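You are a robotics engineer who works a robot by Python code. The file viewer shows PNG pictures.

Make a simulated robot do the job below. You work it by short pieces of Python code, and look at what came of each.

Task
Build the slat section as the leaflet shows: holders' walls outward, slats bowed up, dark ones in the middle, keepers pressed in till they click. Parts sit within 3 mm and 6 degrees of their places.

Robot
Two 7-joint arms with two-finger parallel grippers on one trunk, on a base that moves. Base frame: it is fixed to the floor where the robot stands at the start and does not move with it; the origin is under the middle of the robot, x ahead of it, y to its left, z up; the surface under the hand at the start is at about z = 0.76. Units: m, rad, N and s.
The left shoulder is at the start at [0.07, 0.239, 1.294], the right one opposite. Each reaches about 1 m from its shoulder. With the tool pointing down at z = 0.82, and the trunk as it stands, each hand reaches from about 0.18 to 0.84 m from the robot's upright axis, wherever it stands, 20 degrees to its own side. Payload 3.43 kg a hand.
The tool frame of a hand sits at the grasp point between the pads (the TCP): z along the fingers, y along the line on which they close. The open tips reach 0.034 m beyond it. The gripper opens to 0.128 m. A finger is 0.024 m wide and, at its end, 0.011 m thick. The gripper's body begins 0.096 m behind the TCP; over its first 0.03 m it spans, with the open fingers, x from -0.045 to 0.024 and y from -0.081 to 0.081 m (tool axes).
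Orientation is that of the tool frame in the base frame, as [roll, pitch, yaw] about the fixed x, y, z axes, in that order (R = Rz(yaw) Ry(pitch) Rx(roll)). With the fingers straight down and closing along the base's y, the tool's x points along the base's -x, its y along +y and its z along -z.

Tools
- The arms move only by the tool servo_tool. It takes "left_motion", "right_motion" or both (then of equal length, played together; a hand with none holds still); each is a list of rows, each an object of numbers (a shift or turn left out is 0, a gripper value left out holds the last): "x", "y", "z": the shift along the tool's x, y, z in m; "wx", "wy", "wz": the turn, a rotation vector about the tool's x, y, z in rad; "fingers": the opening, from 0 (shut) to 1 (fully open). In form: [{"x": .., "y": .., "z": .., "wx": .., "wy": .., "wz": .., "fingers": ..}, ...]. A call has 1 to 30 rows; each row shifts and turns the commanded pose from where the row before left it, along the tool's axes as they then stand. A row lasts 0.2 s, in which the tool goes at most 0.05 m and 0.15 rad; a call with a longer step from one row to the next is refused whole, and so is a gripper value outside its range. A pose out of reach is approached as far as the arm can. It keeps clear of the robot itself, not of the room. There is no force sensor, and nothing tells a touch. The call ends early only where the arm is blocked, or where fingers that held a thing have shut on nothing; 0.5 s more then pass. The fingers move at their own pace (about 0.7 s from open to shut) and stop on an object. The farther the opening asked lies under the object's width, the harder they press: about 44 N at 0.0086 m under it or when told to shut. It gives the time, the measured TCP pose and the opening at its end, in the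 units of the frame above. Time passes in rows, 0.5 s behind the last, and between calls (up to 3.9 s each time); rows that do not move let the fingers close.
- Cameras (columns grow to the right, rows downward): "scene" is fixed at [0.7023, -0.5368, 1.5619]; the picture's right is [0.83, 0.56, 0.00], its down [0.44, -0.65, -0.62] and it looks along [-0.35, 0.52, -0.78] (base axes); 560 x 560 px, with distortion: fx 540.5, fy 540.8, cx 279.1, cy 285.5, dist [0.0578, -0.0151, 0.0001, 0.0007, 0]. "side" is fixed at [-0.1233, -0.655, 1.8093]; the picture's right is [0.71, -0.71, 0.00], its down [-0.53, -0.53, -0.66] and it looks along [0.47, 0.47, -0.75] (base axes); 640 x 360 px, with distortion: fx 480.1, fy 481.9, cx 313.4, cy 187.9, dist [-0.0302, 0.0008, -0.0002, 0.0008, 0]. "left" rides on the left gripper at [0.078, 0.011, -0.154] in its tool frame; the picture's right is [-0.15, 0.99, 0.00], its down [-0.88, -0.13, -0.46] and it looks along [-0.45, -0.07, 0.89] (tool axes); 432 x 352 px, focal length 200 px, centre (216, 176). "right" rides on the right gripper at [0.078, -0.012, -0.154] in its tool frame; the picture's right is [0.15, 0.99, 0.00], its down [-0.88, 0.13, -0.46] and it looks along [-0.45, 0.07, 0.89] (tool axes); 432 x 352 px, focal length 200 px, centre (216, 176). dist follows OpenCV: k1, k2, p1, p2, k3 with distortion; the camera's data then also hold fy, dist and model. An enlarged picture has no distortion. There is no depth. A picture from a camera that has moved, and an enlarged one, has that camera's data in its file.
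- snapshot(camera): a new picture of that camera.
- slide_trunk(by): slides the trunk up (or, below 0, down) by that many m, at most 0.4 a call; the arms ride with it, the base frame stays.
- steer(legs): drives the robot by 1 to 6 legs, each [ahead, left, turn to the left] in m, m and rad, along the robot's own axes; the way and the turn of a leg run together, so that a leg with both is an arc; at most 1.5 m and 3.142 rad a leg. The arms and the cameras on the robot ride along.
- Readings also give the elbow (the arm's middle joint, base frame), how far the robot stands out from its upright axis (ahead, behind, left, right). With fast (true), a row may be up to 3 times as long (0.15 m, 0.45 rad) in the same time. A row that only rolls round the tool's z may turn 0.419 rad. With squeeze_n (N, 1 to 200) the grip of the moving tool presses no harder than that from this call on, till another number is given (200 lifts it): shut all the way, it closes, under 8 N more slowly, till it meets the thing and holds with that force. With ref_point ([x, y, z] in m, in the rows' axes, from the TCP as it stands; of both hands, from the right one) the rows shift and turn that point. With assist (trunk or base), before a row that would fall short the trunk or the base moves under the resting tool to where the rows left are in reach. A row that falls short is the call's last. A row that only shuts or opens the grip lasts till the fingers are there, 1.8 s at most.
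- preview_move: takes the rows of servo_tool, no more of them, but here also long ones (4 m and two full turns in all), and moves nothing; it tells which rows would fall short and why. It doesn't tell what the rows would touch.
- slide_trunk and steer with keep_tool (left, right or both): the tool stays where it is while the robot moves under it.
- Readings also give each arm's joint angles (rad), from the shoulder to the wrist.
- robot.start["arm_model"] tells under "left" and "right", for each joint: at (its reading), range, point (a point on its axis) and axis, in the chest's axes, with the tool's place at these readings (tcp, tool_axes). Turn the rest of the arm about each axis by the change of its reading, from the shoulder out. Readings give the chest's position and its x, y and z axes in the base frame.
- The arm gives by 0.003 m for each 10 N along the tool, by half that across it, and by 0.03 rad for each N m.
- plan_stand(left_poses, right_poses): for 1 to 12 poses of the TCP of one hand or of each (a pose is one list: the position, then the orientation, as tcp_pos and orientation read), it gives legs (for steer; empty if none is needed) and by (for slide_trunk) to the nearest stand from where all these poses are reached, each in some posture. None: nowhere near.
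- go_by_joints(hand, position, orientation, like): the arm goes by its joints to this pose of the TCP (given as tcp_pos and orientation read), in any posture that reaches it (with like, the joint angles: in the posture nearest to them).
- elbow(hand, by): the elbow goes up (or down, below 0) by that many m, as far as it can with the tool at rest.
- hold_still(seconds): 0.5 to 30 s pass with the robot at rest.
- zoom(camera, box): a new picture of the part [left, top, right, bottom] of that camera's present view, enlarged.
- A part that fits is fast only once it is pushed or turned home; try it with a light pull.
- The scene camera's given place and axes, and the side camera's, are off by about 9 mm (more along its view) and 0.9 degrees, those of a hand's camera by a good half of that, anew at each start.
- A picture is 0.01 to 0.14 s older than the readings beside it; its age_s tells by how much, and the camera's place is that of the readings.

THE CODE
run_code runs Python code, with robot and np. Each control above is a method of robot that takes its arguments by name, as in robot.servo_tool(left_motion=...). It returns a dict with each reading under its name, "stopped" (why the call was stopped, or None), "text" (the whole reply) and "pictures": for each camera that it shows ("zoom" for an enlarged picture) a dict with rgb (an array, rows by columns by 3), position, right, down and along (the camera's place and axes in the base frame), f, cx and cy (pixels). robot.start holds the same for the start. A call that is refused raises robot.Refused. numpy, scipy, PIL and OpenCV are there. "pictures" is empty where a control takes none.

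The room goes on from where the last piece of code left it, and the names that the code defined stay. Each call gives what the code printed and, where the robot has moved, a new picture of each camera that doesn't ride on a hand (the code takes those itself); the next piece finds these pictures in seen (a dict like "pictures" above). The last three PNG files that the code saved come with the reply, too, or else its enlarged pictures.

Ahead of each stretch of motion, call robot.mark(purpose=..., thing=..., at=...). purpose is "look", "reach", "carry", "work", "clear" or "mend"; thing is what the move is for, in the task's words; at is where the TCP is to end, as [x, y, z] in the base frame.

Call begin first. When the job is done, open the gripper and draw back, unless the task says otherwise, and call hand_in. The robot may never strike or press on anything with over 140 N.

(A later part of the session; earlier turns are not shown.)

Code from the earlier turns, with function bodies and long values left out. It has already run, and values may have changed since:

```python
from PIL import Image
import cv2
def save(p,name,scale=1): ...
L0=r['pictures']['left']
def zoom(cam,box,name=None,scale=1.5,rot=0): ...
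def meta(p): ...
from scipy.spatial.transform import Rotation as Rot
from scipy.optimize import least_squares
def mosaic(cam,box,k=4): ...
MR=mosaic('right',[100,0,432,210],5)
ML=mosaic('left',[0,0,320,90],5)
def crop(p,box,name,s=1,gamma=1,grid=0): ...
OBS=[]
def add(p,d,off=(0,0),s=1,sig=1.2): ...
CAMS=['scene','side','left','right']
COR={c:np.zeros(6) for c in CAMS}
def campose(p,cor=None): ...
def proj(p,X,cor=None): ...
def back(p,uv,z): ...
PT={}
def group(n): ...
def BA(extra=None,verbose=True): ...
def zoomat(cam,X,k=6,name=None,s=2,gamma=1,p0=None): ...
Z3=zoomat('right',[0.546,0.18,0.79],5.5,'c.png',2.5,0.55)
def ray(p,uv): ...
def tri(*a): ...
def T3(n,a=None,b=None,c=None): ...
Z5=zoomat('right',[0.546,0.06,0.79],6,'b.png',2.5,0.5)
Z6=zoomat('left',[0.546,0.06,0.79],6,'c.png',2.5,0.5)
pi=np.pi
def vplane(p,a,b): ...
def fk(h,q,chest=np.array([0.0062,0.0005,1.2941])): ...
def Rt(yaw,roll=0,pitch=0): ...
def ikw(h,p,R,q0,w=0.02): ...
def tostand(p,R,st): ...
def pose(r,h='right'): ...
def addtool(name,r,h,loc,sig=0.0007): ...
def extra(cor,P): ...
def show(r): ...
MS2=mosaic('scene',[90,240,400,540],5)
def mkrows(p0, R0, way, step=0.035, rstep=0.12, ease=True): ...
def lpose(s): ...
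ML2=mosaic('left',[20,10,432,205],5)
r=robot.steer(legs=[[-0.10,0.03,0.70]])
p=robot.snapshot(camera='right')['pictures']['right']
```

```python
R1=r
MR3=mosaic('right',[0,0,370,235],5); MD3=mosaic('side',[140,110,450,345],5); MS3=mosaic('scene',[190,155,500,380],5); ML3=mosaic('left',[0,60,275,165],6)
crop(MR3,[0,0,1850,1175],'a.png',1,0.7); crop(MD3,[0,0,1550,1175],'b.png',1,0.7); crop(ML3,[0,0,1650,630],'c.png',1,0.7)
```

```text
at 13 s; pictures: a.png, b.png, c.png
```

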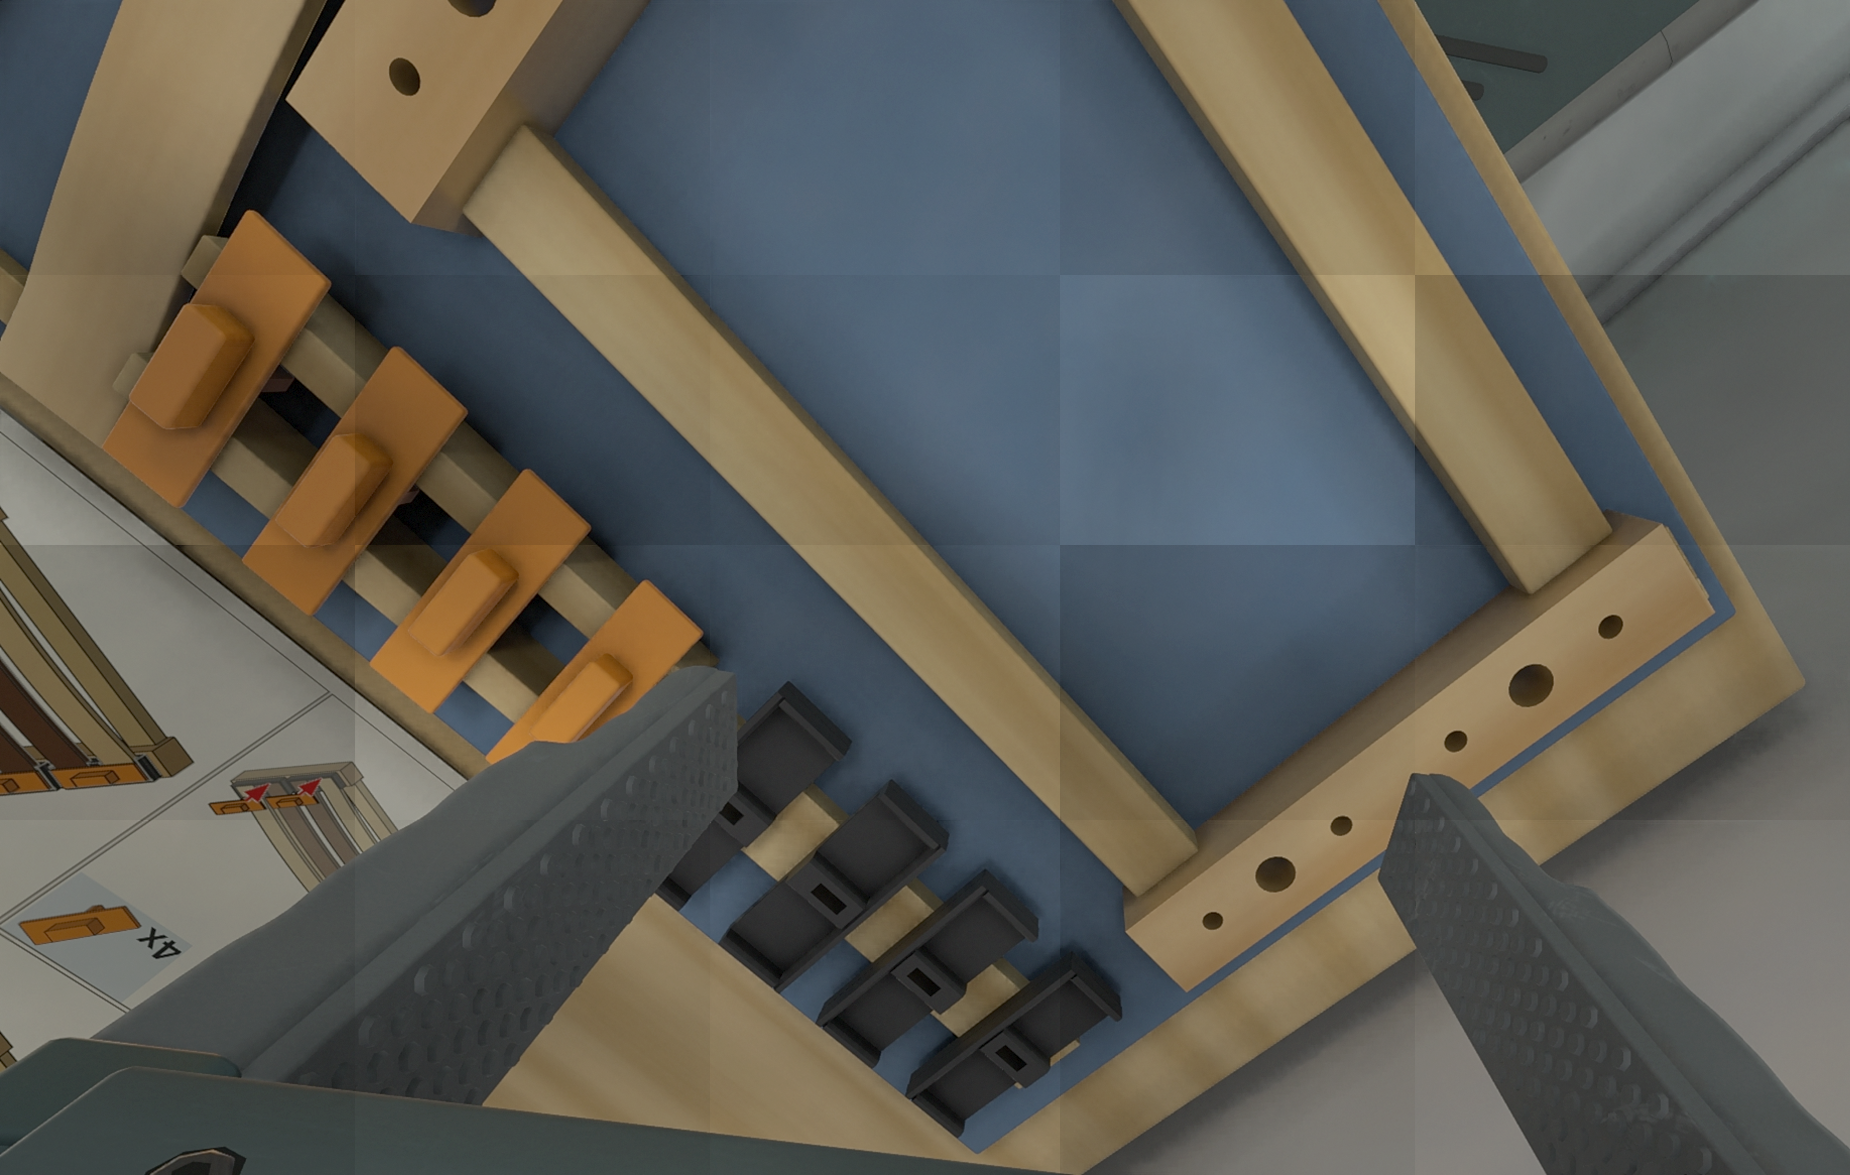

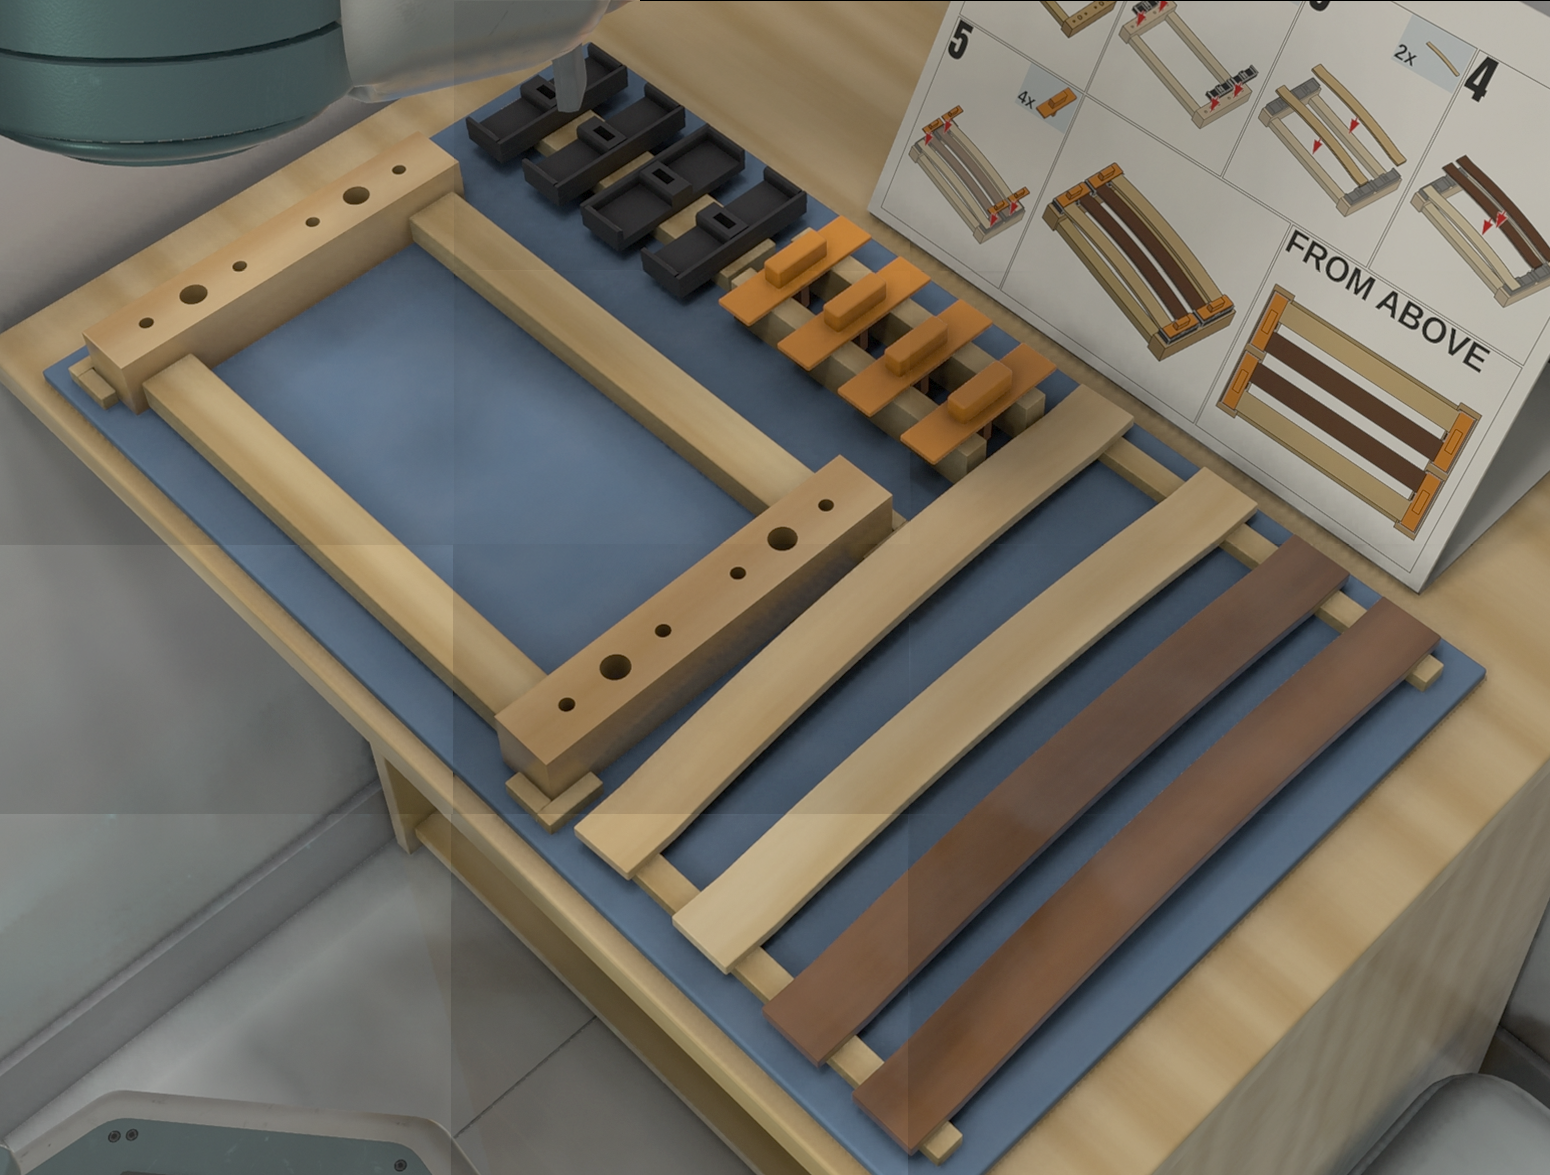

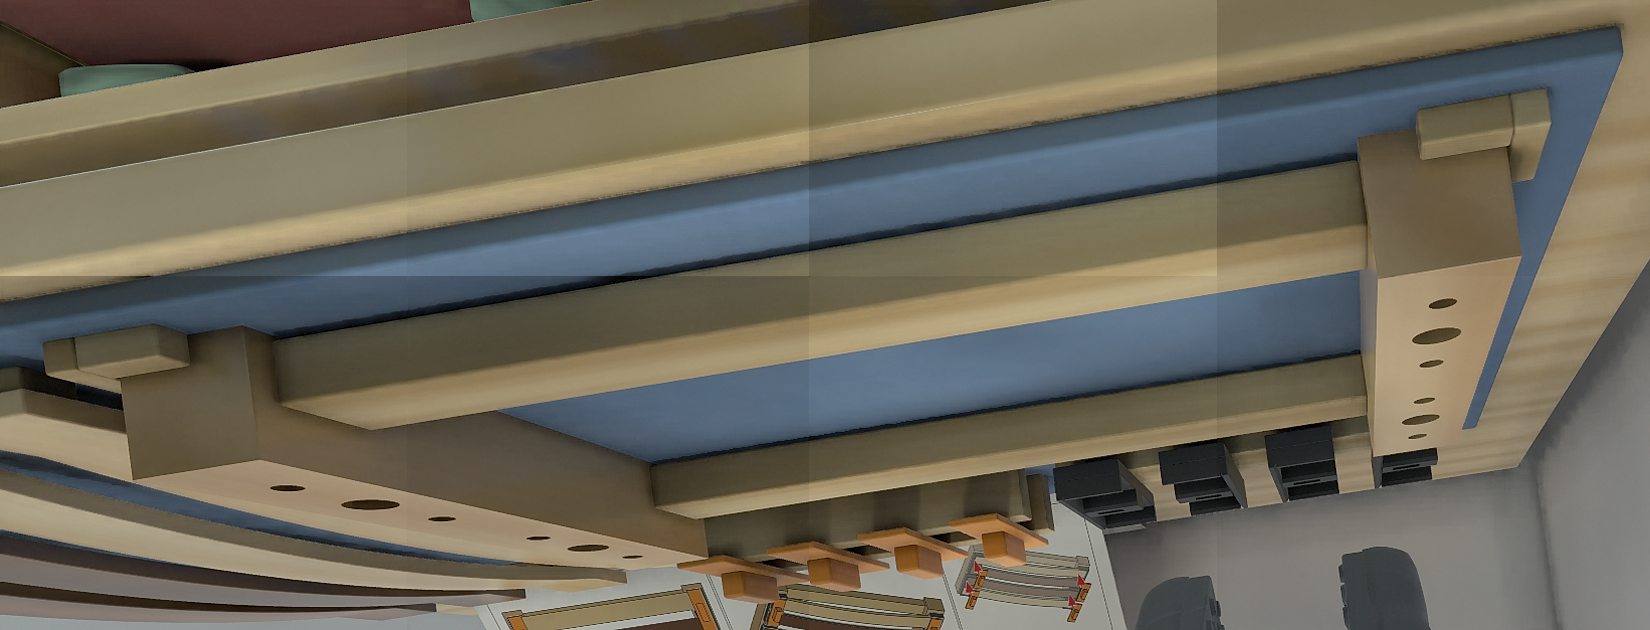

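```python
from scipy.ndimage import map_coordinates, gaussian_filter1d
def lg(p):
    if '_lg' not in p: p['_lg']=cv2.GaussianBlur(p['rgb'].astype(np.float32),(0,0),0.7)
    return p['_lg']
def samp(p,uv):
    uv=np.asarray(uv,np.float32)
    return cv2.remap(lg(p),uv[...,0]-0.5,uv[...,1]-0.5,cv2.INTER_LINEAR,borderMode=cv2.BORDER_REPLICATE)
def hole(p,X,rad,uv0=None,search=6):
    th=np.linspace(0,2*pi,48,endpoint=False)
    C=proj(p,X+rad*np.c_[np.cos(th),np.sin(th),0*th]); c0=proj(p,X)
    T=np.roll(C,-1,0)-np.roll(C,1,0); N=np.c_[T[:,1],-T[:,0]]; N/=np.linalg.norm(N,axis=1)[:,None]
    if (N[0]@(C[0]-c0))<0: N=-N
    d=np.zeros(2) if uv0 is None else np.array(uv0)-c0; sc=1
    H,W=p['rgb'].shape[:2]
    if (C+d).min()<1 or (C+d)[:,0].max()>W-1 or (C+d)[:,1].max()>H-1: return None
    for it,sr in enumerate((search,3,2)):
        s=np.arange(-sr,sr+.01,0.25); Q=c0+(C-c0)*sc+d
        g=np.gradient(samp(p,Q[:,None]+s[None,:,None]*N[:,None]).mean(-1),axis=1)
        g=np.maximum(g-0.5*g.max(1,keepdims=True),0)+1e-9; e=(g*s).sum(1)/g.sum(1)
        A=np.c_[N,((C-c0)*N).sum(1)]; w=np.ones(len(e))
        for _ in range(4):
            x=np.linalg.lstsq(A*w[:,None],e*w,rcond=None)[0]; res=A@x-e; w=1/np.sqrt(1+(res/0.5)**2)
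        d=d+x[:2]; sc+=x[2]
    return c0+d,rad*sc,np.sqrt((res**2).mean())
add(MR3,dict(A6=(404,76),Apm=(286,99),App=(412,222),K1mm=(249,209),K1mp=(330,286),K1pm=(101,448),K1pp=(180,508),K2mm=(394,346),K2mp=(468,413),K2pm=(242,561),K2pp=(312,616),K3mm=(526,468),K3mp=(591,529),K3pm=(370,663),K3pp=(432,713),K4mm=(644,579),K4mp=(704,635),
 H2s=(826,899),H3s=(926,982),H4s=(1013,1057),B1=(1610,626),B2=(1531,685),B3=(1456,741),B4=(1341,826),B5=(1276,874),B6=(1213,921),Bpm=(1125,932),Bpp=(1186,992),Bmm=(1661,524),Bmp=(1715,611),Mpp=(976,1154)))
add(MD3,dict(B1=(146,323),B2=(193,294),B3=(239,266),B4=(312,222),B5=(356,195),Bmp=(83,332),Bmm=(123,368),A2=(615,667),A3=(663,630),A4=(738,573),A5=(782,539),A6=(826,505),App=(840,454),Apm=(892,495),
 S4pp=(1084,383),S4pm=(1134,417),S3pp=(1205,466),S3pm=(1259,505),S2pp=(1294,535),S2pm=(1350,575),S1pp=(1382,597),S1pm=(1441,638),K4mp=(718,301),K4mm=(747,323),K3mp=(776,344),K3mm=(805,367),K2mp=(837,389),K2mm=(868,414),K1mp=(900,437),K1mm=(933,462),K1pp=(1024,343),K1pm=(1057,366)))
add(ML3,dict(A1=(287,488),A2=(370,505),A3=(441,519),A4=(538,538),A5=(588,548),A6=(632,557),Amm=(133,478),Amp=(258,459),B1=(1443,304),B2=(1436,336),B3=(1431,364),B4=(1424,401),B5=(1420,420),B6=(1417,437),Bmm=(1378,278),Bmp=(1522,256)))
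# drop start-pose fingertip ties of the left hand's less sure points, refine hole centres
NEW=[]
for o in OBS:
    p,n,u,v,s=o
    if n[0] in 'AB' and n[1].isdigit():
        X=back(p,(u,v),0.809) if p is not ML3 else np.array([[.253,.285,.317,.369,.401,.433][int(n[1])-1],-0.056 if n[0]=='A' else 0.313,0.809])
        h=hole(p,X,0.008 if n[1] in '25' else 0.0043,(u,v),4 if p is not ML3 else 2)
        if h and h[2]<0.8 and np.linalg.norm(h[0]-(u,v))<3:
            print(p['cam'],n,np.round(h[0]-(u,v),1),round(h[1]*1000,2),round(h[2],2),end=' | '); o=(p,n,h[0][0],h[0][1],0.35)
    NEW.append(o)
OBS=NEW
for n in ['A1','A4']:
    h=hole(MS3,PT[n],0.0043); print(n,h); OBS.append((MS3,n,*h[0],0.35))
crop(MS2,[0,0,1000,1000],'a.png',1,0.7); crop(ML2,[0,0,2060,975],'b.png',1,0.7)
```

```text
scene B3 [-0.6 -0. ] 4.6 0.69 | scene B4 [0.5 0.4] 4.27 0.08 | scene B5 [0.8 1.2] 8.04 0.1 | scene B6 [0.5 0.6] 4.29 0.06 | scene A2 [0.4 0.6] 8.07 0.07 | scene A3 [0.2 0.7] 4.3 0.07 | scene A5 [-1.  1.] 8.04 0.58 | scene A6 [0.2 0.4] 4.29 0.07 | right A4 [-0.1  0.5] 4.25 0.07 | right A5 [0.2 1.1] 8.01 0.11 | right A6 [0.5 0.2] 4.24 0.08 | side B6 [0.1 0.8] 4.1 0.05 | right A6 [0.7 1. ] 4.28 0.1 | right B1 [0.7 1. ] 4.24 0.08 | right B2 [0.2 0.8] 8.02 0.11 | right B3 [-0.2  0.4] 4.23 0.08 | right B4 [ 0.5 -0. ] 4.22 0.06 | right B5 [-0.4  0.6] 7.99 0.09 | right B6 [-0.2  0. ] 4.2 0.05 | side B1 [0.4 0. ] 4.14 0.06 | side B2 [0.6 0.5] 7.92 0.06 | side B3 [0.7 0.3] 4.19 0.13 | side B4 [0.7 0.1] 4.13 0.05 | side B5 [0.3 0.6] 7.92 0.06 | side A2 [0.5 0.2] 7.96 0.07 | side A3 [0.2 0.7] 4.16 0.05 | side A4 [-0.   0.2] 4.14 0.05 | side A5 [ 0.5 -0.2] 7.99 0.06 | side A6 [0.1 0.3] 4.14 0.05 | left A1 [0.8 0.3] 4.22 0.12 | left A2 [ 0.9 -0.1] 7.98 0.15 | left A3 [1.1 0.1] 4.19 0.14 | left A4 [0.6 0.3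] 4.18 0.17 | left A5 [0.4 0.2] 7.91 0.11 | left A6 [0.6 0. ] 4.23 0.13 | left B1 [-0.1 -0.2] 4.21 0.11 | left B2 [0.7 0.3] 8.0 0.12 | left B3 [ 0.4 -0.2] 4.19 0.09 | left B4 [ 0.4 -0.2] 4.17 0.11 | left B5 [ 0.7 -0.2] 7.92 0.14 | left B6 [ 0.5 -0.5] 4.21 0.16 | A1 (array([175.24554336, 568.49864358]), np.float64(0.004290227455512717), np.float64(0.05974686199383006))
A4 (array([437.45218297, 707.41244577]), np.float64(0.004314592592699175), np.float64(0.06434626366841978))
at 13 s; pictures: a.png
```

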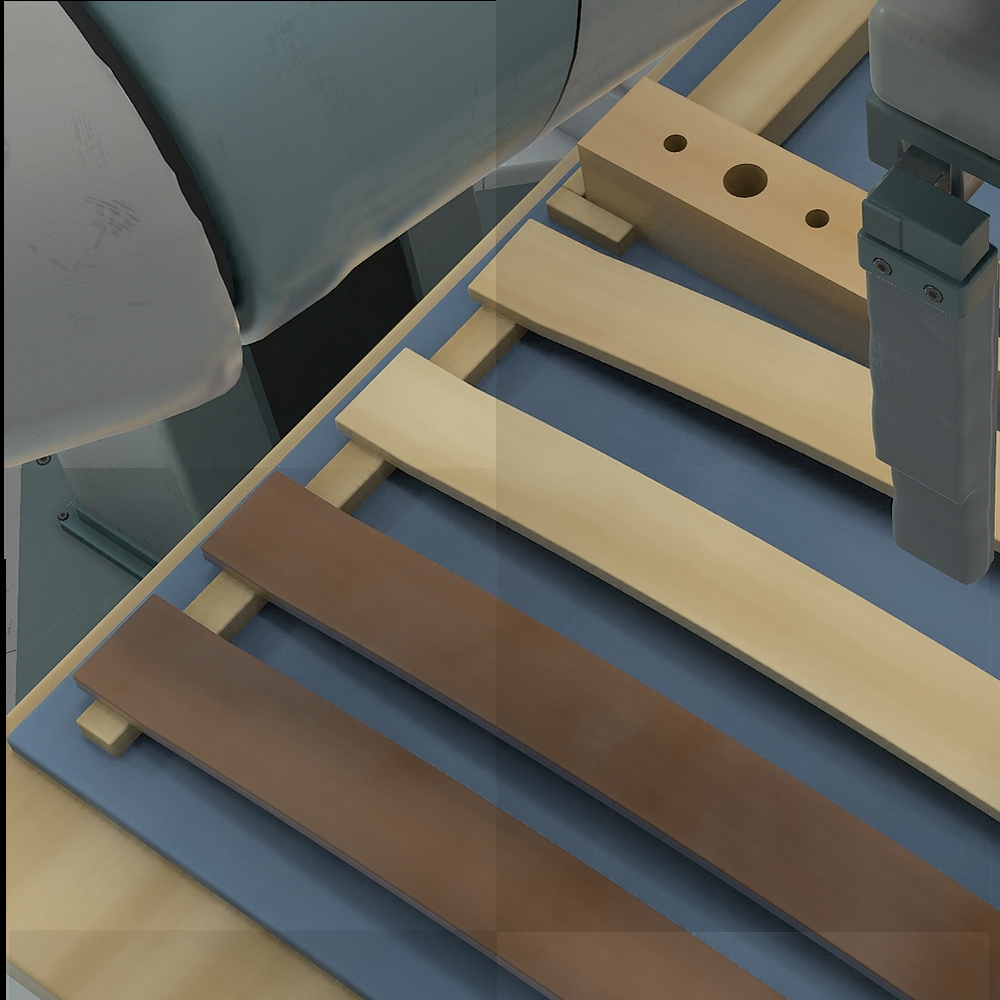

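```python
add(MS2,dict(Amm=(578,144),Amp=(643,76),S4mp=(532,218),S4mm=(468,288),S3mp=(406,347),S3mm=(334,420),S2mp=(276,471),S2mm=(200,547),S1mp=(153,594),S1mm=(73,677)))
POSE={}; PCOR={}; PSIG={}
def newpose(pid,r,h='right',sig=(0.0006,0.0018)):
    POSE[pid]=pose(r,h)+(r[h+'_grip_width'],); PCOR[pid]=np.zeros(6); PSIG[pid]=np.repeat(sig,3) if len(sig)==2 else np.array(sig)
newpose('r0',robot.start,'right',(.002,.002,.0007,.002,.002,.004)); newpose('l0',robot.start,'left',(.002,.002,.001,.002,.002,.004)); newpose('r1',R1); newpose('l1',R1,'left',(.001,.002))
for p in (MR,Z3,Z5): p['pid']='r0'
for p in (ML,L0,Z6): p['pid']='l0'
MR3['pid']='r1'; ML3['pid']='l1'
rod=lambda v: cv2.Rodrigues(np.asarray(v,float))[0]
def toolpose(pid,pc=None):
    t,R,_=POSE[pid]; d=(PCOR if pc is None else pc)[pid]; return t+d[:3],rod(d[3:])@R
def campose(p,cor=None):
    c=(COR if cor is None else cor)[p['cam']]
    if '_R' not in p:
        U,_,Vt=np.linalg.svd(np.array([p['right'],p['down'],p['along']]).T); p['_R']=U@Vt
    R=p['_R']; o,R=np.array(p['position'])+R@c[:3], R@rod(c[3:])
    if 'pid' in p:
        d=cor[p['pid']] if cor is not None and p['pid'] in cor else PCOR[p['pid']]; t=POSE[p['pid']][0]; D=rod(d[3:])
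        o,R=t+d[:3]+D@(o-t),D@R
    return o,R
TOOLP={'f0a':('r0',1,1),'f0b':('r0',-1,1),'f0c':('r0',1,-1),'f0d':('r0',-1,-1),'g0a':('l0',1,1),'g0b':('l0',-1,1),'g0c':('l0',1,-1)}
FR=np.array([0.342,0.129,0.809,0,0.185,0.058,0.032,0.12,0.02,0.0006])
def framept(n,F=None):
    F=FR if F is None else F
    y=F[4]*(-1 if n[0]=='A' else 1)
    if n[1].isdigit(): x=[-F[5]-F[6],-F[5],-F[5]+F[6],F[5]-F[6],F[5],F[5]+F[6]][int(n[1])-1]
    else: x=F[7]*(1 if n[1]=='p' else -1); y+=F[8]*(1 if n[2]=='p' else -1)
    c,s=np.cos(F[3]),np.sin(F[3]); return np.array([F[0]+c*x-s*y,F[1]+s*x+c*y,F[2]])
def BA(verbose=False):
    global FR
    names=sorted({o[1] for o in OBS}); fr=[n for n in names if n[0] in 'AB']; free=[n for n in names if n[0] not in 'AB']; names=fr+free; ix={n:i for i,n in enumerate(names)}
    for o in OBS:
        if o[1] not in PT: PT[o[1]]=back(o[0],o[2:4],0.79)
    pics={}
    for o in OBS: pics.setdefault(id(o[0]),[]).append(o)
    pk=[(v[0][0],[ix[o[1]] for o in v],np.array([o[2:4] for o in v]),np.array([o[4] for o in v])) for v in pics.values()]
    gs={}
    for n in free:
        if group(n): gs.setdefault(group(n),[]).append(ix[n])
    pids=sorted({p['pid'] for p,_,_,_ in pk if 'pid' in p}|{v[0] for v in TOOLP.values()}); keys=CAMS+pids; nk=6*len(keys)
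    sg={'scene':[.005,.005,.009,.009,.009,.009],'side':[.005,.005,.009,.009,.009,.009],'left':[.003,.003,.005,.005,.005,.005],'right':[.003,.003,.005,.005,.005,.005]}; sg.update(PSIG)
    def un(x):
        F=x[nk:nk+10]; return {c:x[6*i:6*i+6] for i,c in enumerate(keys)},F,np.vstack([[framept(n,F) for n in fr],x[nk+10:].reshape(-1,3)])
    def f(x):
        cor,F,P=un(x); r=[]
        for p,i,uv,s in pk: r.append(((proj(p,P[i],cor)-uv)/s[:,None]).ravel())
        for c in keys: r.append(cor[c]/sg[c])
        for g in gs.values(): r.append((P[g,2]-P[g,2].mean())/0.0002)
        for n,(pid,a,b) in TOOLP.items():
            t,R=toolpose(pid,cor); r.append((P[ix[n]]-t-R@[a*0.012,b*(POSE[pid][2]/2+F[9]),0.034])/0.0005)
        return np.concatenate(r)
    x0=np.concatenate([COR[c] for c in CAMS]+[PCOR[c] for c in pids]+[FR]+[PT[n] for n in free])
    s=least_squares(f,x0,x_scale=0.001,loss='soft_l1',f_scale=2)
    cor,FR,P=un(s.x)
    COR.update({c:cor[c] for c in CAMS}); PCOR.update({c:cor[c] for c in pids}); PT.update({n:P[ix[n]] for n in names})
    for c in keys: print(c,np.round(cor[c]*1000,1))
    print('frame',np.round(FR*1000,2))
    for p,i,uv,sg_ in pk:
        e=np.linalg.norm(proj(p,P[i])-uv,axis=1); print(p['cam'],p.get('pid',''),'rms',np.round(np.sqrt((e**2).mean()),2),'worst',names[i[e.argmax()]],round(e.max(),1),end=' | ')
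    print()
    if verbose:
        for n in free: print(n,np.round(PT[n]*1000,1),end='; ')
BA(True)
crop(ML2,[1300,100,2060,700],'a.png',1.5,0.45)
```

```text
scene [-1.2  0.6  2.1  9.9 -2.4  5.4]
side [-5.8 -3.3  9.2  5.6 -2.2  0.9]
left [ 0.6 -4.8  4.8  1.8  0.9 13.8]
right [ 1.   2.9  6.6 -4.1  0.1 -3.7]
l0 [ 0.7  0.8  0.4 -0.2 -0.1  0.5]
l1 [-0.4  0.5 -0.5  1.8  0.1  0.5]
r0 [ 0.5 -0.4  0.9  0.4  0.7  0.5]
r1 [ 0.1 -0.3 -0.5 -0.  -1.1  0.2]
frame [342.38 129.56 808.99   0.28 185.45  58.18  32.09 120.26  19.94   1.49]
scene  rms 0.91 worst Bpm 2.2 | right r0 rms 1.21 worst Mpp 2.9 | left l0 rms 0.93 worst K1pp 1.5 | side  rms 1.24 worst S4mp 2.8 | side  rms 1.56 worst f0a 1.9 | scene  rms 1.15 worst f0d 1.2 | side  rms 0.96 worst g0a 1.2 | left l0 rms 1.25 worst g0a 1.7 | right r1 rms 1.0 worst Mpp 2.1 | side  rms 1.27 worst K3mm 3.7 | left l1 rms 0.78 worst Amm 2.1 | scene  rms 0.11 worst A4 0.1 | scene  rms 0.79 worst S4mp 1.3 | 
H1s [548.1 150.1 799.9]; H2s [548.  204.5 800.1]; H3s [547.9 260.7 799.9]; H4s [547.5 315.5 799.9]; K1mm [497.9 -72.9 803.7]; K1mp [498.1 -46.5 803.6]; K1pm [598.1 -72.8 803.8]; K1pp [597.9 -46.7 803.5]; K2mm [498.1 -23.7 803.7]; K2mp [497.9   2.6 803.6]; K2pm [597.8 -23.6 803.8]; K2pp [597.8   2.6 803.6]; K3mm [498.   25.4 803.7]; K3mp [497.9  51.7 803.6]; K3pm [597.7  25.5 803.7]; K3pp [597.6  51.5 803.6]; K4mm [498.   74.4 803.7]; K4mp [498.  100.8 803.6]; K4pm [597.6  74.7 803.8]; K4pp [597.5 101.  803.7]; Lf1 [640.3 121.9 764.3]; Lf2 [ 640.8 -299.   764.3]; Mmm [ 203.  -356.2  767.5]; Mpm [ 622.6 -356.4  767.5]; Mpp [622.2 365.1 767.5]; S1mm [ 216.  -332.5  786.4]; S1mp [ 215.1 -295.4  786.4]; S1pm [ 610.4 -331.7  786.3]; S1pp [ 609.7 -294.8  786.3]; S2mm [ 215.4 -272.9  786.4]; S2mp [ 215.4 -236.1  786.4]; S2pm [ 610.  -273.1  786.4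]; S2pp [ 609.8 -235.4  786.3]; S3mm [ 217.8 -208.9  786.4]; S3mp [ 217.3 -171.   786.4]; S3pm [ 612.6 -208.9  786.3]; S3pp [ 612.2 -170.9  786.4]; S4mm [ 218.6 -138.3  786.4]; S4mp [ 216.5 -100.1  786.3]; S4pm [ 612.7 -120.   786.3]; S4pp [610.8 -82.2 786.4]; f0a [ 483.3 -103.2  985.1]; f0b [ 506.5 -103.   985.1]; f0c [ 483.1 -233.9  985. ]; f0d [ 506.7 -233.4  984.8]; g0a [742.  305.4 989.7]; g0b [765.9 305.4 989.7]; g0c [741.9 174.3 989.6];
at 13 s; pictures: a.png
```

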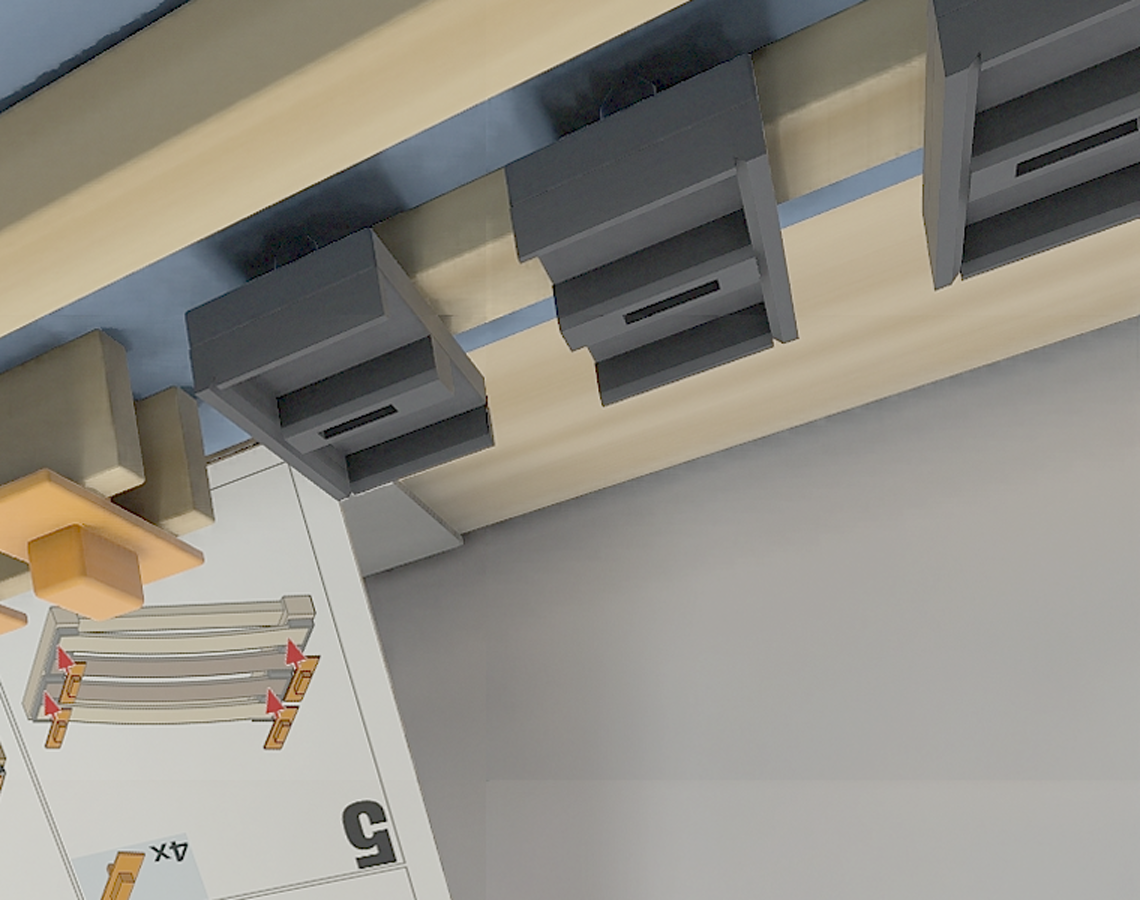

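```python
LAST=r
def curve(pts,rad=0.03):
    pts=[np.array(p,float) for p in pts]; out=[pts[0]]
    for a,b,c in zip(pts[:-2],pts[1:-1],pts[2:]):
        la,lc=np.linalg.norm(b-a),np.linalg.norm(c-b)
        ra,rc=min(rad,la*0.45),min(rad,lc*0.45)
        p0=b+(a-b)/la*ra; p2=b+(c-b)/lc*rc
        for t in np.linspace(0,1,12): out.append((1-t)**2*p0+2*t*(1-t)*b+t*t*p2)
    out.append(pts[-1]); out=np.array(out)
    s=np.r_[0,np.cumsum(np.linalg.norm(np.diff(out,axis=0),axis=1))]
    return out,s
def plan(pts,R1,g=None,vmax=0.04,wmax=0.13,rad=0.03,turn=(0,1),gat=0,v0=0.012,v1=0.012,acc=0.012):
    p0,R0=pose(LAST); C,s=curve([p0]+list(pts),rad); L=s[-1]
    rv=Rot.from_matrix(R0.T@R1).as_rotvec() if np.ndim(R1)==2 else np.array(R1)
    ang=np.linalg.norm(rv)
    u=np.linspace(0,1,600); ss=u*L
    fr=np.clip((u-turn[0])/(turn[1]-turn[0]),0,1); fr=0.5*fr+0.5*fr*fr*(3-2*fr)
    v=np.minimum(vmax,np.minimum(np.sqrt(v0**2+2*acc*ss),np.sqrt(v1**2+2*acc*(L-ss))))
    dt=np.maximum(np.diff(ss)/v[1:],np.diff(fr)*ang/wmax); T=np.r_[0,np.cumsum(dt)]
    n=max(1,int(np.ceil(T[-1]))); way=[]
    for k in range(1,n+1):
        uu=np.interp(T[-1]*k/n,T,u); f_=np.interp(uu,u,fr)
        way.append((np.array([np.interp(uu*L,s,C[:,i]) for i in range(3)]),R0@rod(rv*f_),g if uu>=gat else None,1))
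    return mkrows(p0,R0,way,rstep=1)
def run(rows,**kw):
    global LAST
    for i in range(0,len(rows),30):
        LAST=robot.servo_tool(right_motion=rows[i:i+30],**kw)
        if LAST['stopped']: break
    show(LAST); return LAST
G=lambda w: w/0.128
tgt=[0.5481,0.1501,0.858]
rows=plan([[0.5481,0.1501,0.89],tgt],Rt(pi),G(0.042),turn=(0,0.85)); print(len(rows))
print(robot.preview_move(right_motion=rows)['text'])
robot.mark(purpose='reach',thing='holder',at=[0.548,0.150,0.82])
run(rows);
def hand(box,k,pid):
    newpose(pid,LAST); p=mosaic('right',box,k); p['pid']=pid; return p
P=hand([40,0,432,240],3,'r2'); crop(P,[0,0,2000,2000],'a.png',1.3,0.6)
```

```text
9
every row is in reach
stopped None | t 16.1 | R [0.5455, 0.1501, 0.8581] [3.136, 0.002, -3.139] 0.0426 
 q [0.956, 0.714, -1.45, 1.461, -2.012, 1.236, -1.66] el [0.4868, -0.1596, 1.2178] chest [-0.0998, -0.0056, 1.4148]
at 16 s; pictures: scene, side, a.png
```

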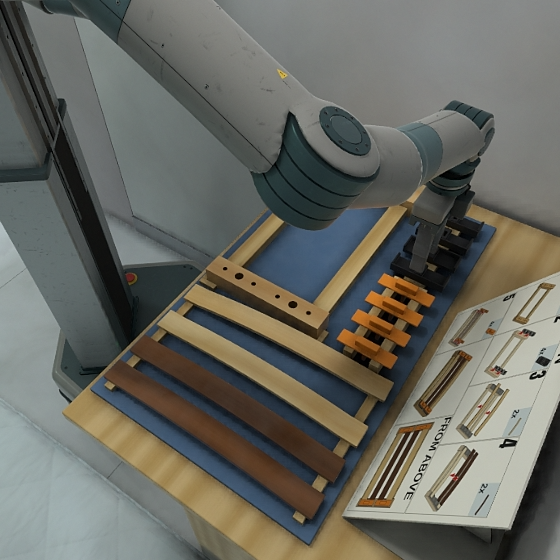

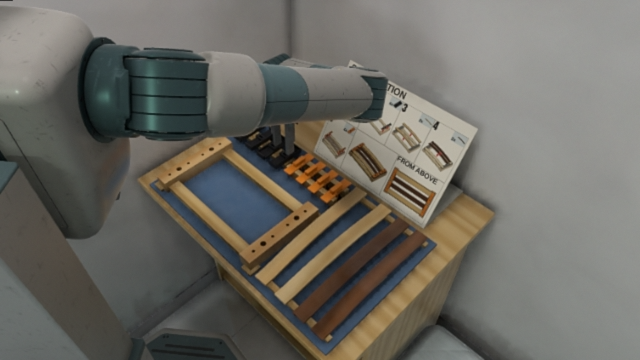

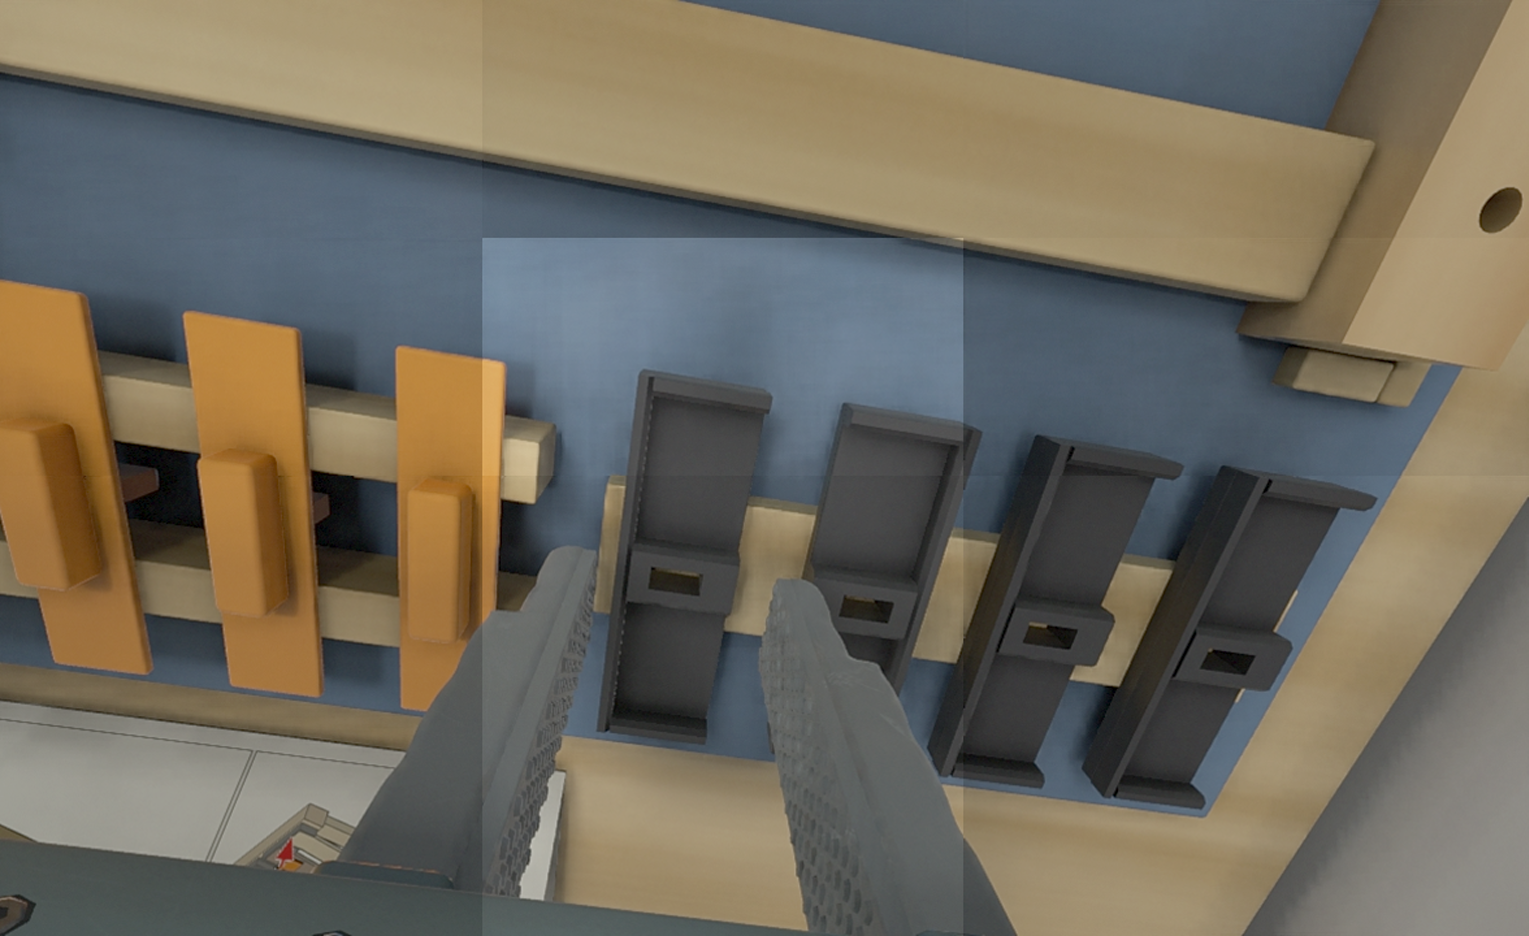

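```python
add(P,dict(K2mp=(88,293),K2pp=(152,676),K2pm=(54,666),K3mm=(183,310),K3mp=(301,329),K3pp=(323,699),K3pm=(229,688),K4mm=(396,345),K4mp=(506,362),K4pm=(401,709),H1s=(676,581),H2s=(866,609),H3s=(1050,636),H4s=(1227,662),Bpm=(1344,343),Bpp=(1495,369),Mpp=(1207,817)),s=1.3,sig=1.0)
h=hole(P,PT['B6'],0.0042,np.array((1500,210))/1.3); OBS.append((P,'B6',*h[0],0.35))
BA()
def holder_model(S):
    L,W,H,Fz,sx,sy=S
    boxes=[((-L,-W,-H),(L,W,-Fz)),((-L,-W,-Fz),(L,-W+.0035,0)),((-L,-W,-Fz),(-L+.003,W,0)),((L-.003,-W,-Fz),(L,W,0)),((-.008,-W,-Fz),(.008,W,0))]
    E=[((-L,-W,-H),(L,-W,-H)),((-L,W,-H),(L,W,-H)),((-L,-W,-H),(-L,W,-H)),((L,-W,-H),(L,W,-H)),((-L,-W,0),(L,-W,0)),((-L,-W,0),(-L,W,0)),((L,-W,0),(L,W,0)),
       ((-.046,W,-Fz),(-.011,W,-Fz)),((.046,W,-Fz),(.011,W,-Fz)),((-.006,W,0),(.006,W,0)),
       ((-sx,-sy,0),(sx,-sy,0)),((-sx,sy,0),(sx,sy,0)),((-sx,-sy,0),(-sx,sy,0)),((sx,-sy,0),(sx,sy,0))]+[((a*L,b*W,0),(a*L,b*W,-H)) for a in(-1,1) for b in(-1,1)]
    return np.array(boxes),np.array(E)
HS=np.array([.052,.017,.0175,.0095,.0033,.0072])
def hit(o,X,t,R,boxes,shrink=0.0002):
    o_=(o-t)@R; D=(X-t)@R-o_; D[np.abs(D)<1e-12]=1e-12; out=np.zeros(len(X),bool)
    for lo,hi in boxes:
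        a=(np.array(lo)+shrink-o_)/D; b=(np.array(hi)-shrink-o_)/D
        tn=np.minimum(a,b).max(1); tf=np.maximum(a,b).min(1); out|=(tn<tf)&(tn<1)&(tf>0)
    return out
def handocc(r=None,m=0.0015):
    r=LAST if r is None else r
    t,R=pose(r); w=r['right_grip_width']/2; B=[((-.047,-.083,-.2),(.026,.083,-.095))]
    for s in(-1,1):
        for th,z0,z1,hw in((.013,-.002,.034,.012),(.02,-.1,.002,.014)):
            ys=sorted([s*(w-0.0003),s*(w+th+m)]); B.append(((-hw-m,ys[0],z0),(hw+m,ys[1],z1+m)))
    return (t,R,np.array(B))
def edgesamples(E,sp=0.002,mg=0.0012):
    idx=[];fr=[]
    for i,(a,b) in enumerate(E):
        l=np.linalg.norm(b-a); n=int(np.clip(l/sp,4,40))
        for f in np.linspace(mg/l,1-mg/l,n): idx.append(i);fr.append(f)
    return np.array(idx),np.array(fr)[:,None]
def measure(p,X,D,sr,thr):
    uv=proj(p,X); T=proj(p,X+D*1e-4)-uv; T/=np.linalg.norm(T,axis=1)[:,None]+1e-12; N=np.c_[T[:,1],-T[:,0]]
    s=np.arange(-sr-1,sr+1.01,0.25)
    I=sum(samp(p,(uv+k*T)[:,None]+s[None,:,None]*N[:,None]) for k in(-2,-1,0,1,2))/5
    g=np.linalg.norm(np.gradient(I,axis=1),axis=-1)*4; g=gaussian_filter1d(g,1.5,axis=1)
    j=(g*np.exp(-0.5*(s/(sr*1.2))**2))[:,4:-4].argmax(1)+4; ar=np.arange(len(j))
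    win=np.abs(np.arange(len(s))[None]-j[:,None])<=6; gm=(g*win).max(1)
    w=np.maximum(g-0.6*gm[:,None],0)*win+1e-9; e=(w*s).sum(1)/w.sum(1)
    H,W=p['rgb'].shape[:2]
    ok=(gm>thr)&(np.abs(e)<sr-0.2)&(uv.min(1)>sr+3)&(uv[:,0]<W-sr-3)&(uv[:,1]<H-sr-3)
    return uv+e[:,None]*N,N,ok
def fit(model,S,t0,R0,pics,occ=(),sig=(.003,.003,.003,.02,.02,.03),ssig=None,srs=(.002,.001,.0005),thr=3,draw=None,quiet=False):
    t0=np.array(t0,float); x=np.zeros(6+len(S)); idx,fr=edgesamples(model(S)[1])
    pri=np.r_[sig,np.full(len(S),1e-7) if ssig is None else ssig]
    def pts(x):
        B,E=model(S+x[6:]); R=rod(x[3:6])@R0; t=t0+x[:3]
        return (E[idx,0]*(1-fr)+E[idx,1]*fr)@R.T+t,(E[idx,1]-E[idx,0])@R.T,t,R,B
    for sr in srs:
        X,D,t,R,B=pts(x); D/=np.linalg.norm(D,axis=1)[:,None]; M=[]
        for p in pics:
            o,Rc=campose(p); k=p['f']/((t-o)@Rc[:,2])
            q,N,ok=measure(p,X,D,max(2,round(sr*k)),thr); ok&=~hit(o,X,t,R,B)
            for oc in occ: ok&=~hit(o,X,*oc,shrink=0)
            M.append((p,q[ok],N[ok],ok))
        def f(x):
            X=pts(x)[0]; return np.concatenate([((proj(p,X[ok])-q)*N).sum(1)/1.0 for p,q,N,ok in M]+[x/pri])
        nd=sum(m[3].sum() for m in M)
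        def loss(z):
            r=np.array([np.log1p(z),1/(1+z),-1/(1+z)**2]); r[:,nd:]=[z[nd:],np.ones(len(z)-nd),np.zeros(len(z)-nd)]; r[2]=0; return r
        s=least_squares(f,x,x_scale=pri,loss=loss,f_scale=max(0.6,sr*1000)); x=s.x
    X,D,t,R,B=pts(x); txt=''
    for i,(p,q,N,ok) in enumerate(M):
        e=((proj(p,X[ok])-q)*N).sum(1); txt+=' | %s n=%d med=%.2f'%(p['cam'],ok.sum(),np.median(np.abs(e)) if len(e) else 0)
        if draw and i<len(draw) and draw[i]:
            sc=min(3,1000/max(p['rgb'].shape[:2])); im=cv2.resize((255*(p['rgb']/255.)**0.6).astype(np.uint8),None,fx=sc,fy=sc,interpolation=cv2.INTER_CUBIC)
            for u,ee in zip(proj(p,X[ok]),e): cv2.circle(im,tuple(np.round((u*sc-0.5)*16).astype(int)),20,(0,255,0) if abs(ee)<1 else (255,0,0),-1,cv2.LINE_AA,4)
            Image.fromarray(im[::-1,::-1] if p['cam']=='left' else im).save(draw[i])
    if not quiet: print('pos',np.round(t*1000,2),'rpy(mrad)',np.round(Rot.from_matrix(R).as_euler('xyz')*1000,1),txt, '' if ssig is None else np.round((S+x[6:])*1000,2))
    return t,R,S+x[6:]
Rz=lambda a: rod([0,0,a])
HP={}
for i,a in((1,0),(2,pi),(3,0),(4,0)): HP[i]=(PT['H%ds'%i],Rz(a))
SS=[]
for i in HP:
    oc=[handocc()]+[(HP[j][0],HP[j][1],holder_model(HS+[.0005,.0005,0,0,0,0])[0]) for j in HP if j!=i]
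    t,R,S=fit(holder_model,HS,*HP[i],[P,MS3,MD3,MR3,MR],oc,sig=(.002,.002,.001,.003,.003,.03),ssig=[.001]*6,srs=(.001,.0007,.0005),draw=['a.png'] if i==1 else None); HP[i]=(t,R); SS.append(S)
```

```text
scene [-1.7  0.1  3.6  9.8 -2.1  6. ]
side [-6.9 -3.3 11.   5.5 -1.6  1.4]
left [ 0.5 -4.6  5.3  2.1  0.4 13.9]
right [ 0.9  3.1  7.2 -2.8  0.8 -3.1]
l0 [-0.   0.3  0.5 -0.1  0.3  0.4]
l1 [-0.1  0.3 -0.3  1.7 -0.3  0.2]
r0 [-0.1 -0.2  1.1 -0.3  0.   0.2]
r1 [-0.1 -0.7 -0.2 -0.1 -2.4 -0.3]
r2 [ 0.2  0.4 -0.5  1.7  1.5  0.5]
frame [342.22 129.25 809.49  -0.43 185.09  58.07  32.03 120.02  19.85   1.3 ]
scene  rms 1.02 worst Bpm 2.3 | right r0 rms 1.23 worst Mpp 2.7 | left l0 rms 0.78 worst K1pp 1.4 | side  rms 1.27 worst S4mp 2.7 | side  rms 1.39 worst f0a 1.7 | scene  rms 1.3 worst f0d 1.3 | side  rms 0.93 worst g0a 1.2 | left l0 rms 1.18 worst g0a 1.5 | right r1 rms 1.1 worst H4s 2.3 | side  rms 1.28 worst K3mm 3.7 | left l1 rms 0.76 worst Amm 2.1 | scene  rms 0.1 worst A4 0.1 | scene  rms 0.79 worst S4mp 1.3 | right r2 rms 1.41 worst K2mp 3.1 | 
pos [547.45 149.06 800.43] rpy(mrad) [-0.1  1.6  0.1]  | right n=162 med=0.34 | scene n=171 med=0.10 | side n=149 med=0.16 | right n=127 med=0.25 | right n=159 med=0.18 [51.93 17.03 16.43  9.56  3.23  7.32]
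pos [547.53 204.25 800.34] rpy(mrad) [   -0.3    -2.2 -3141.1]  | right n=105 med=0.47 | scene n=125 med=0.16 | side n=142 med=0.13 | right n=141 med=0.17 | right n=97 med=0.30 [51.95 16.99 16.54  9.32  3.28  7.24]
pos [547.49 259.17 800.35] rpy(mrad) [2.3 3.  1. ]  | right n=174 med=0.28 | scene n=85 med=0.18 | side n=148 med=0.14 | right n=205 med=0.18 | right n=94 med=0.42 [51.95 16.96 16.44  9.56  3.26  7.28]
pos [547.53 314.37 800.18] rpy(mrad) [2.5 2.1 0.6]  | right n=203 med=0.18 | scene n=86 med=0.20 | side n=172 med=0.18 | right n=183 med=0.15 | right n=13 med=0.40 [51.94 17.01 16.45  9.63  3.27  7.26]
at 16 s; pictures: a.png
```

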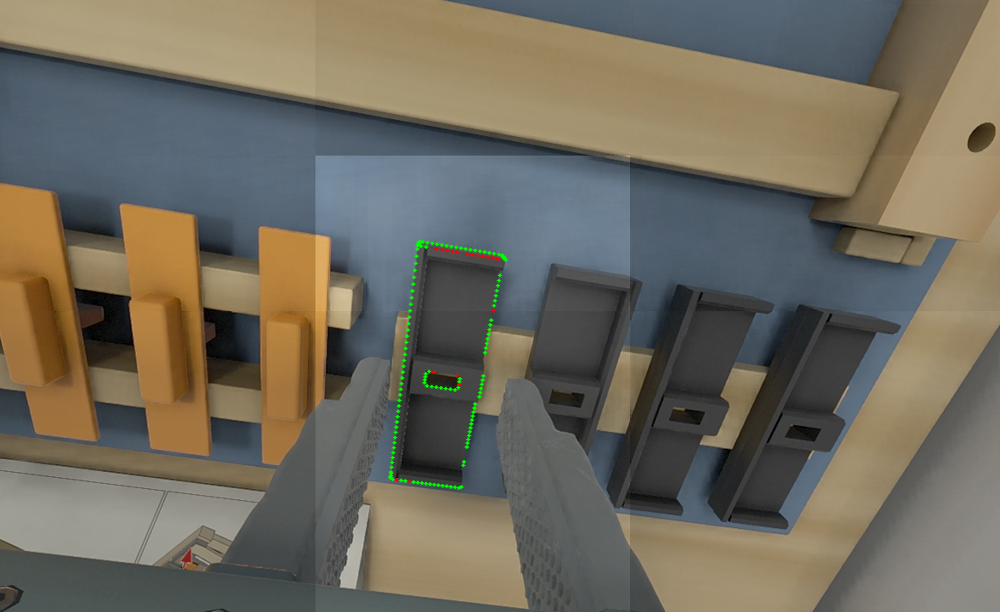

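```python
HS=np.array([.05195,.017,.0165,.0095,.00326,.00727])
def line(p1,R1,n,g=None,prof=None):
    p0,R0=pose(LAST); p1=np.array(p1,float); rv=Rot.from_matrix(R0.T@R1).as_rotvec(); way=[]
    for k in range(1,n+1):
        u=k/n; uz=1-(1-u)**1.5; ul=min(1,2*u)
        way.append((p0+(p1-p0)*[ul,ul,uz],R0@rod(rv*ul),g,1))
    return mkrows(p0,R0,way,rstep=1)
run(line([0.5475,0.149,0.821],Rt(pi),4));
P=hand([150,60,290,230],5,'t'); crop(P,[0,0,2000,2000],'a.png',1,0.6)
zoomat('scene',[0.5475,0.149,0.80],6,'b.png',1.5,0.6);
```

```text
stopped None | t 17.3 | R [0.5479, 0.1491, 0.8224] [-3.136, -0.002, -3.139] 0.0426 
 q [0.922, 0.67, -1.463, 1.358, -2.021, 1.185, -1.705] el [0.4758, -0.1475, 1.1982] chest [-0.0998, -0.0055, 1.4148]
at 17 s; pictures: scene, side, a.png, b.png
```

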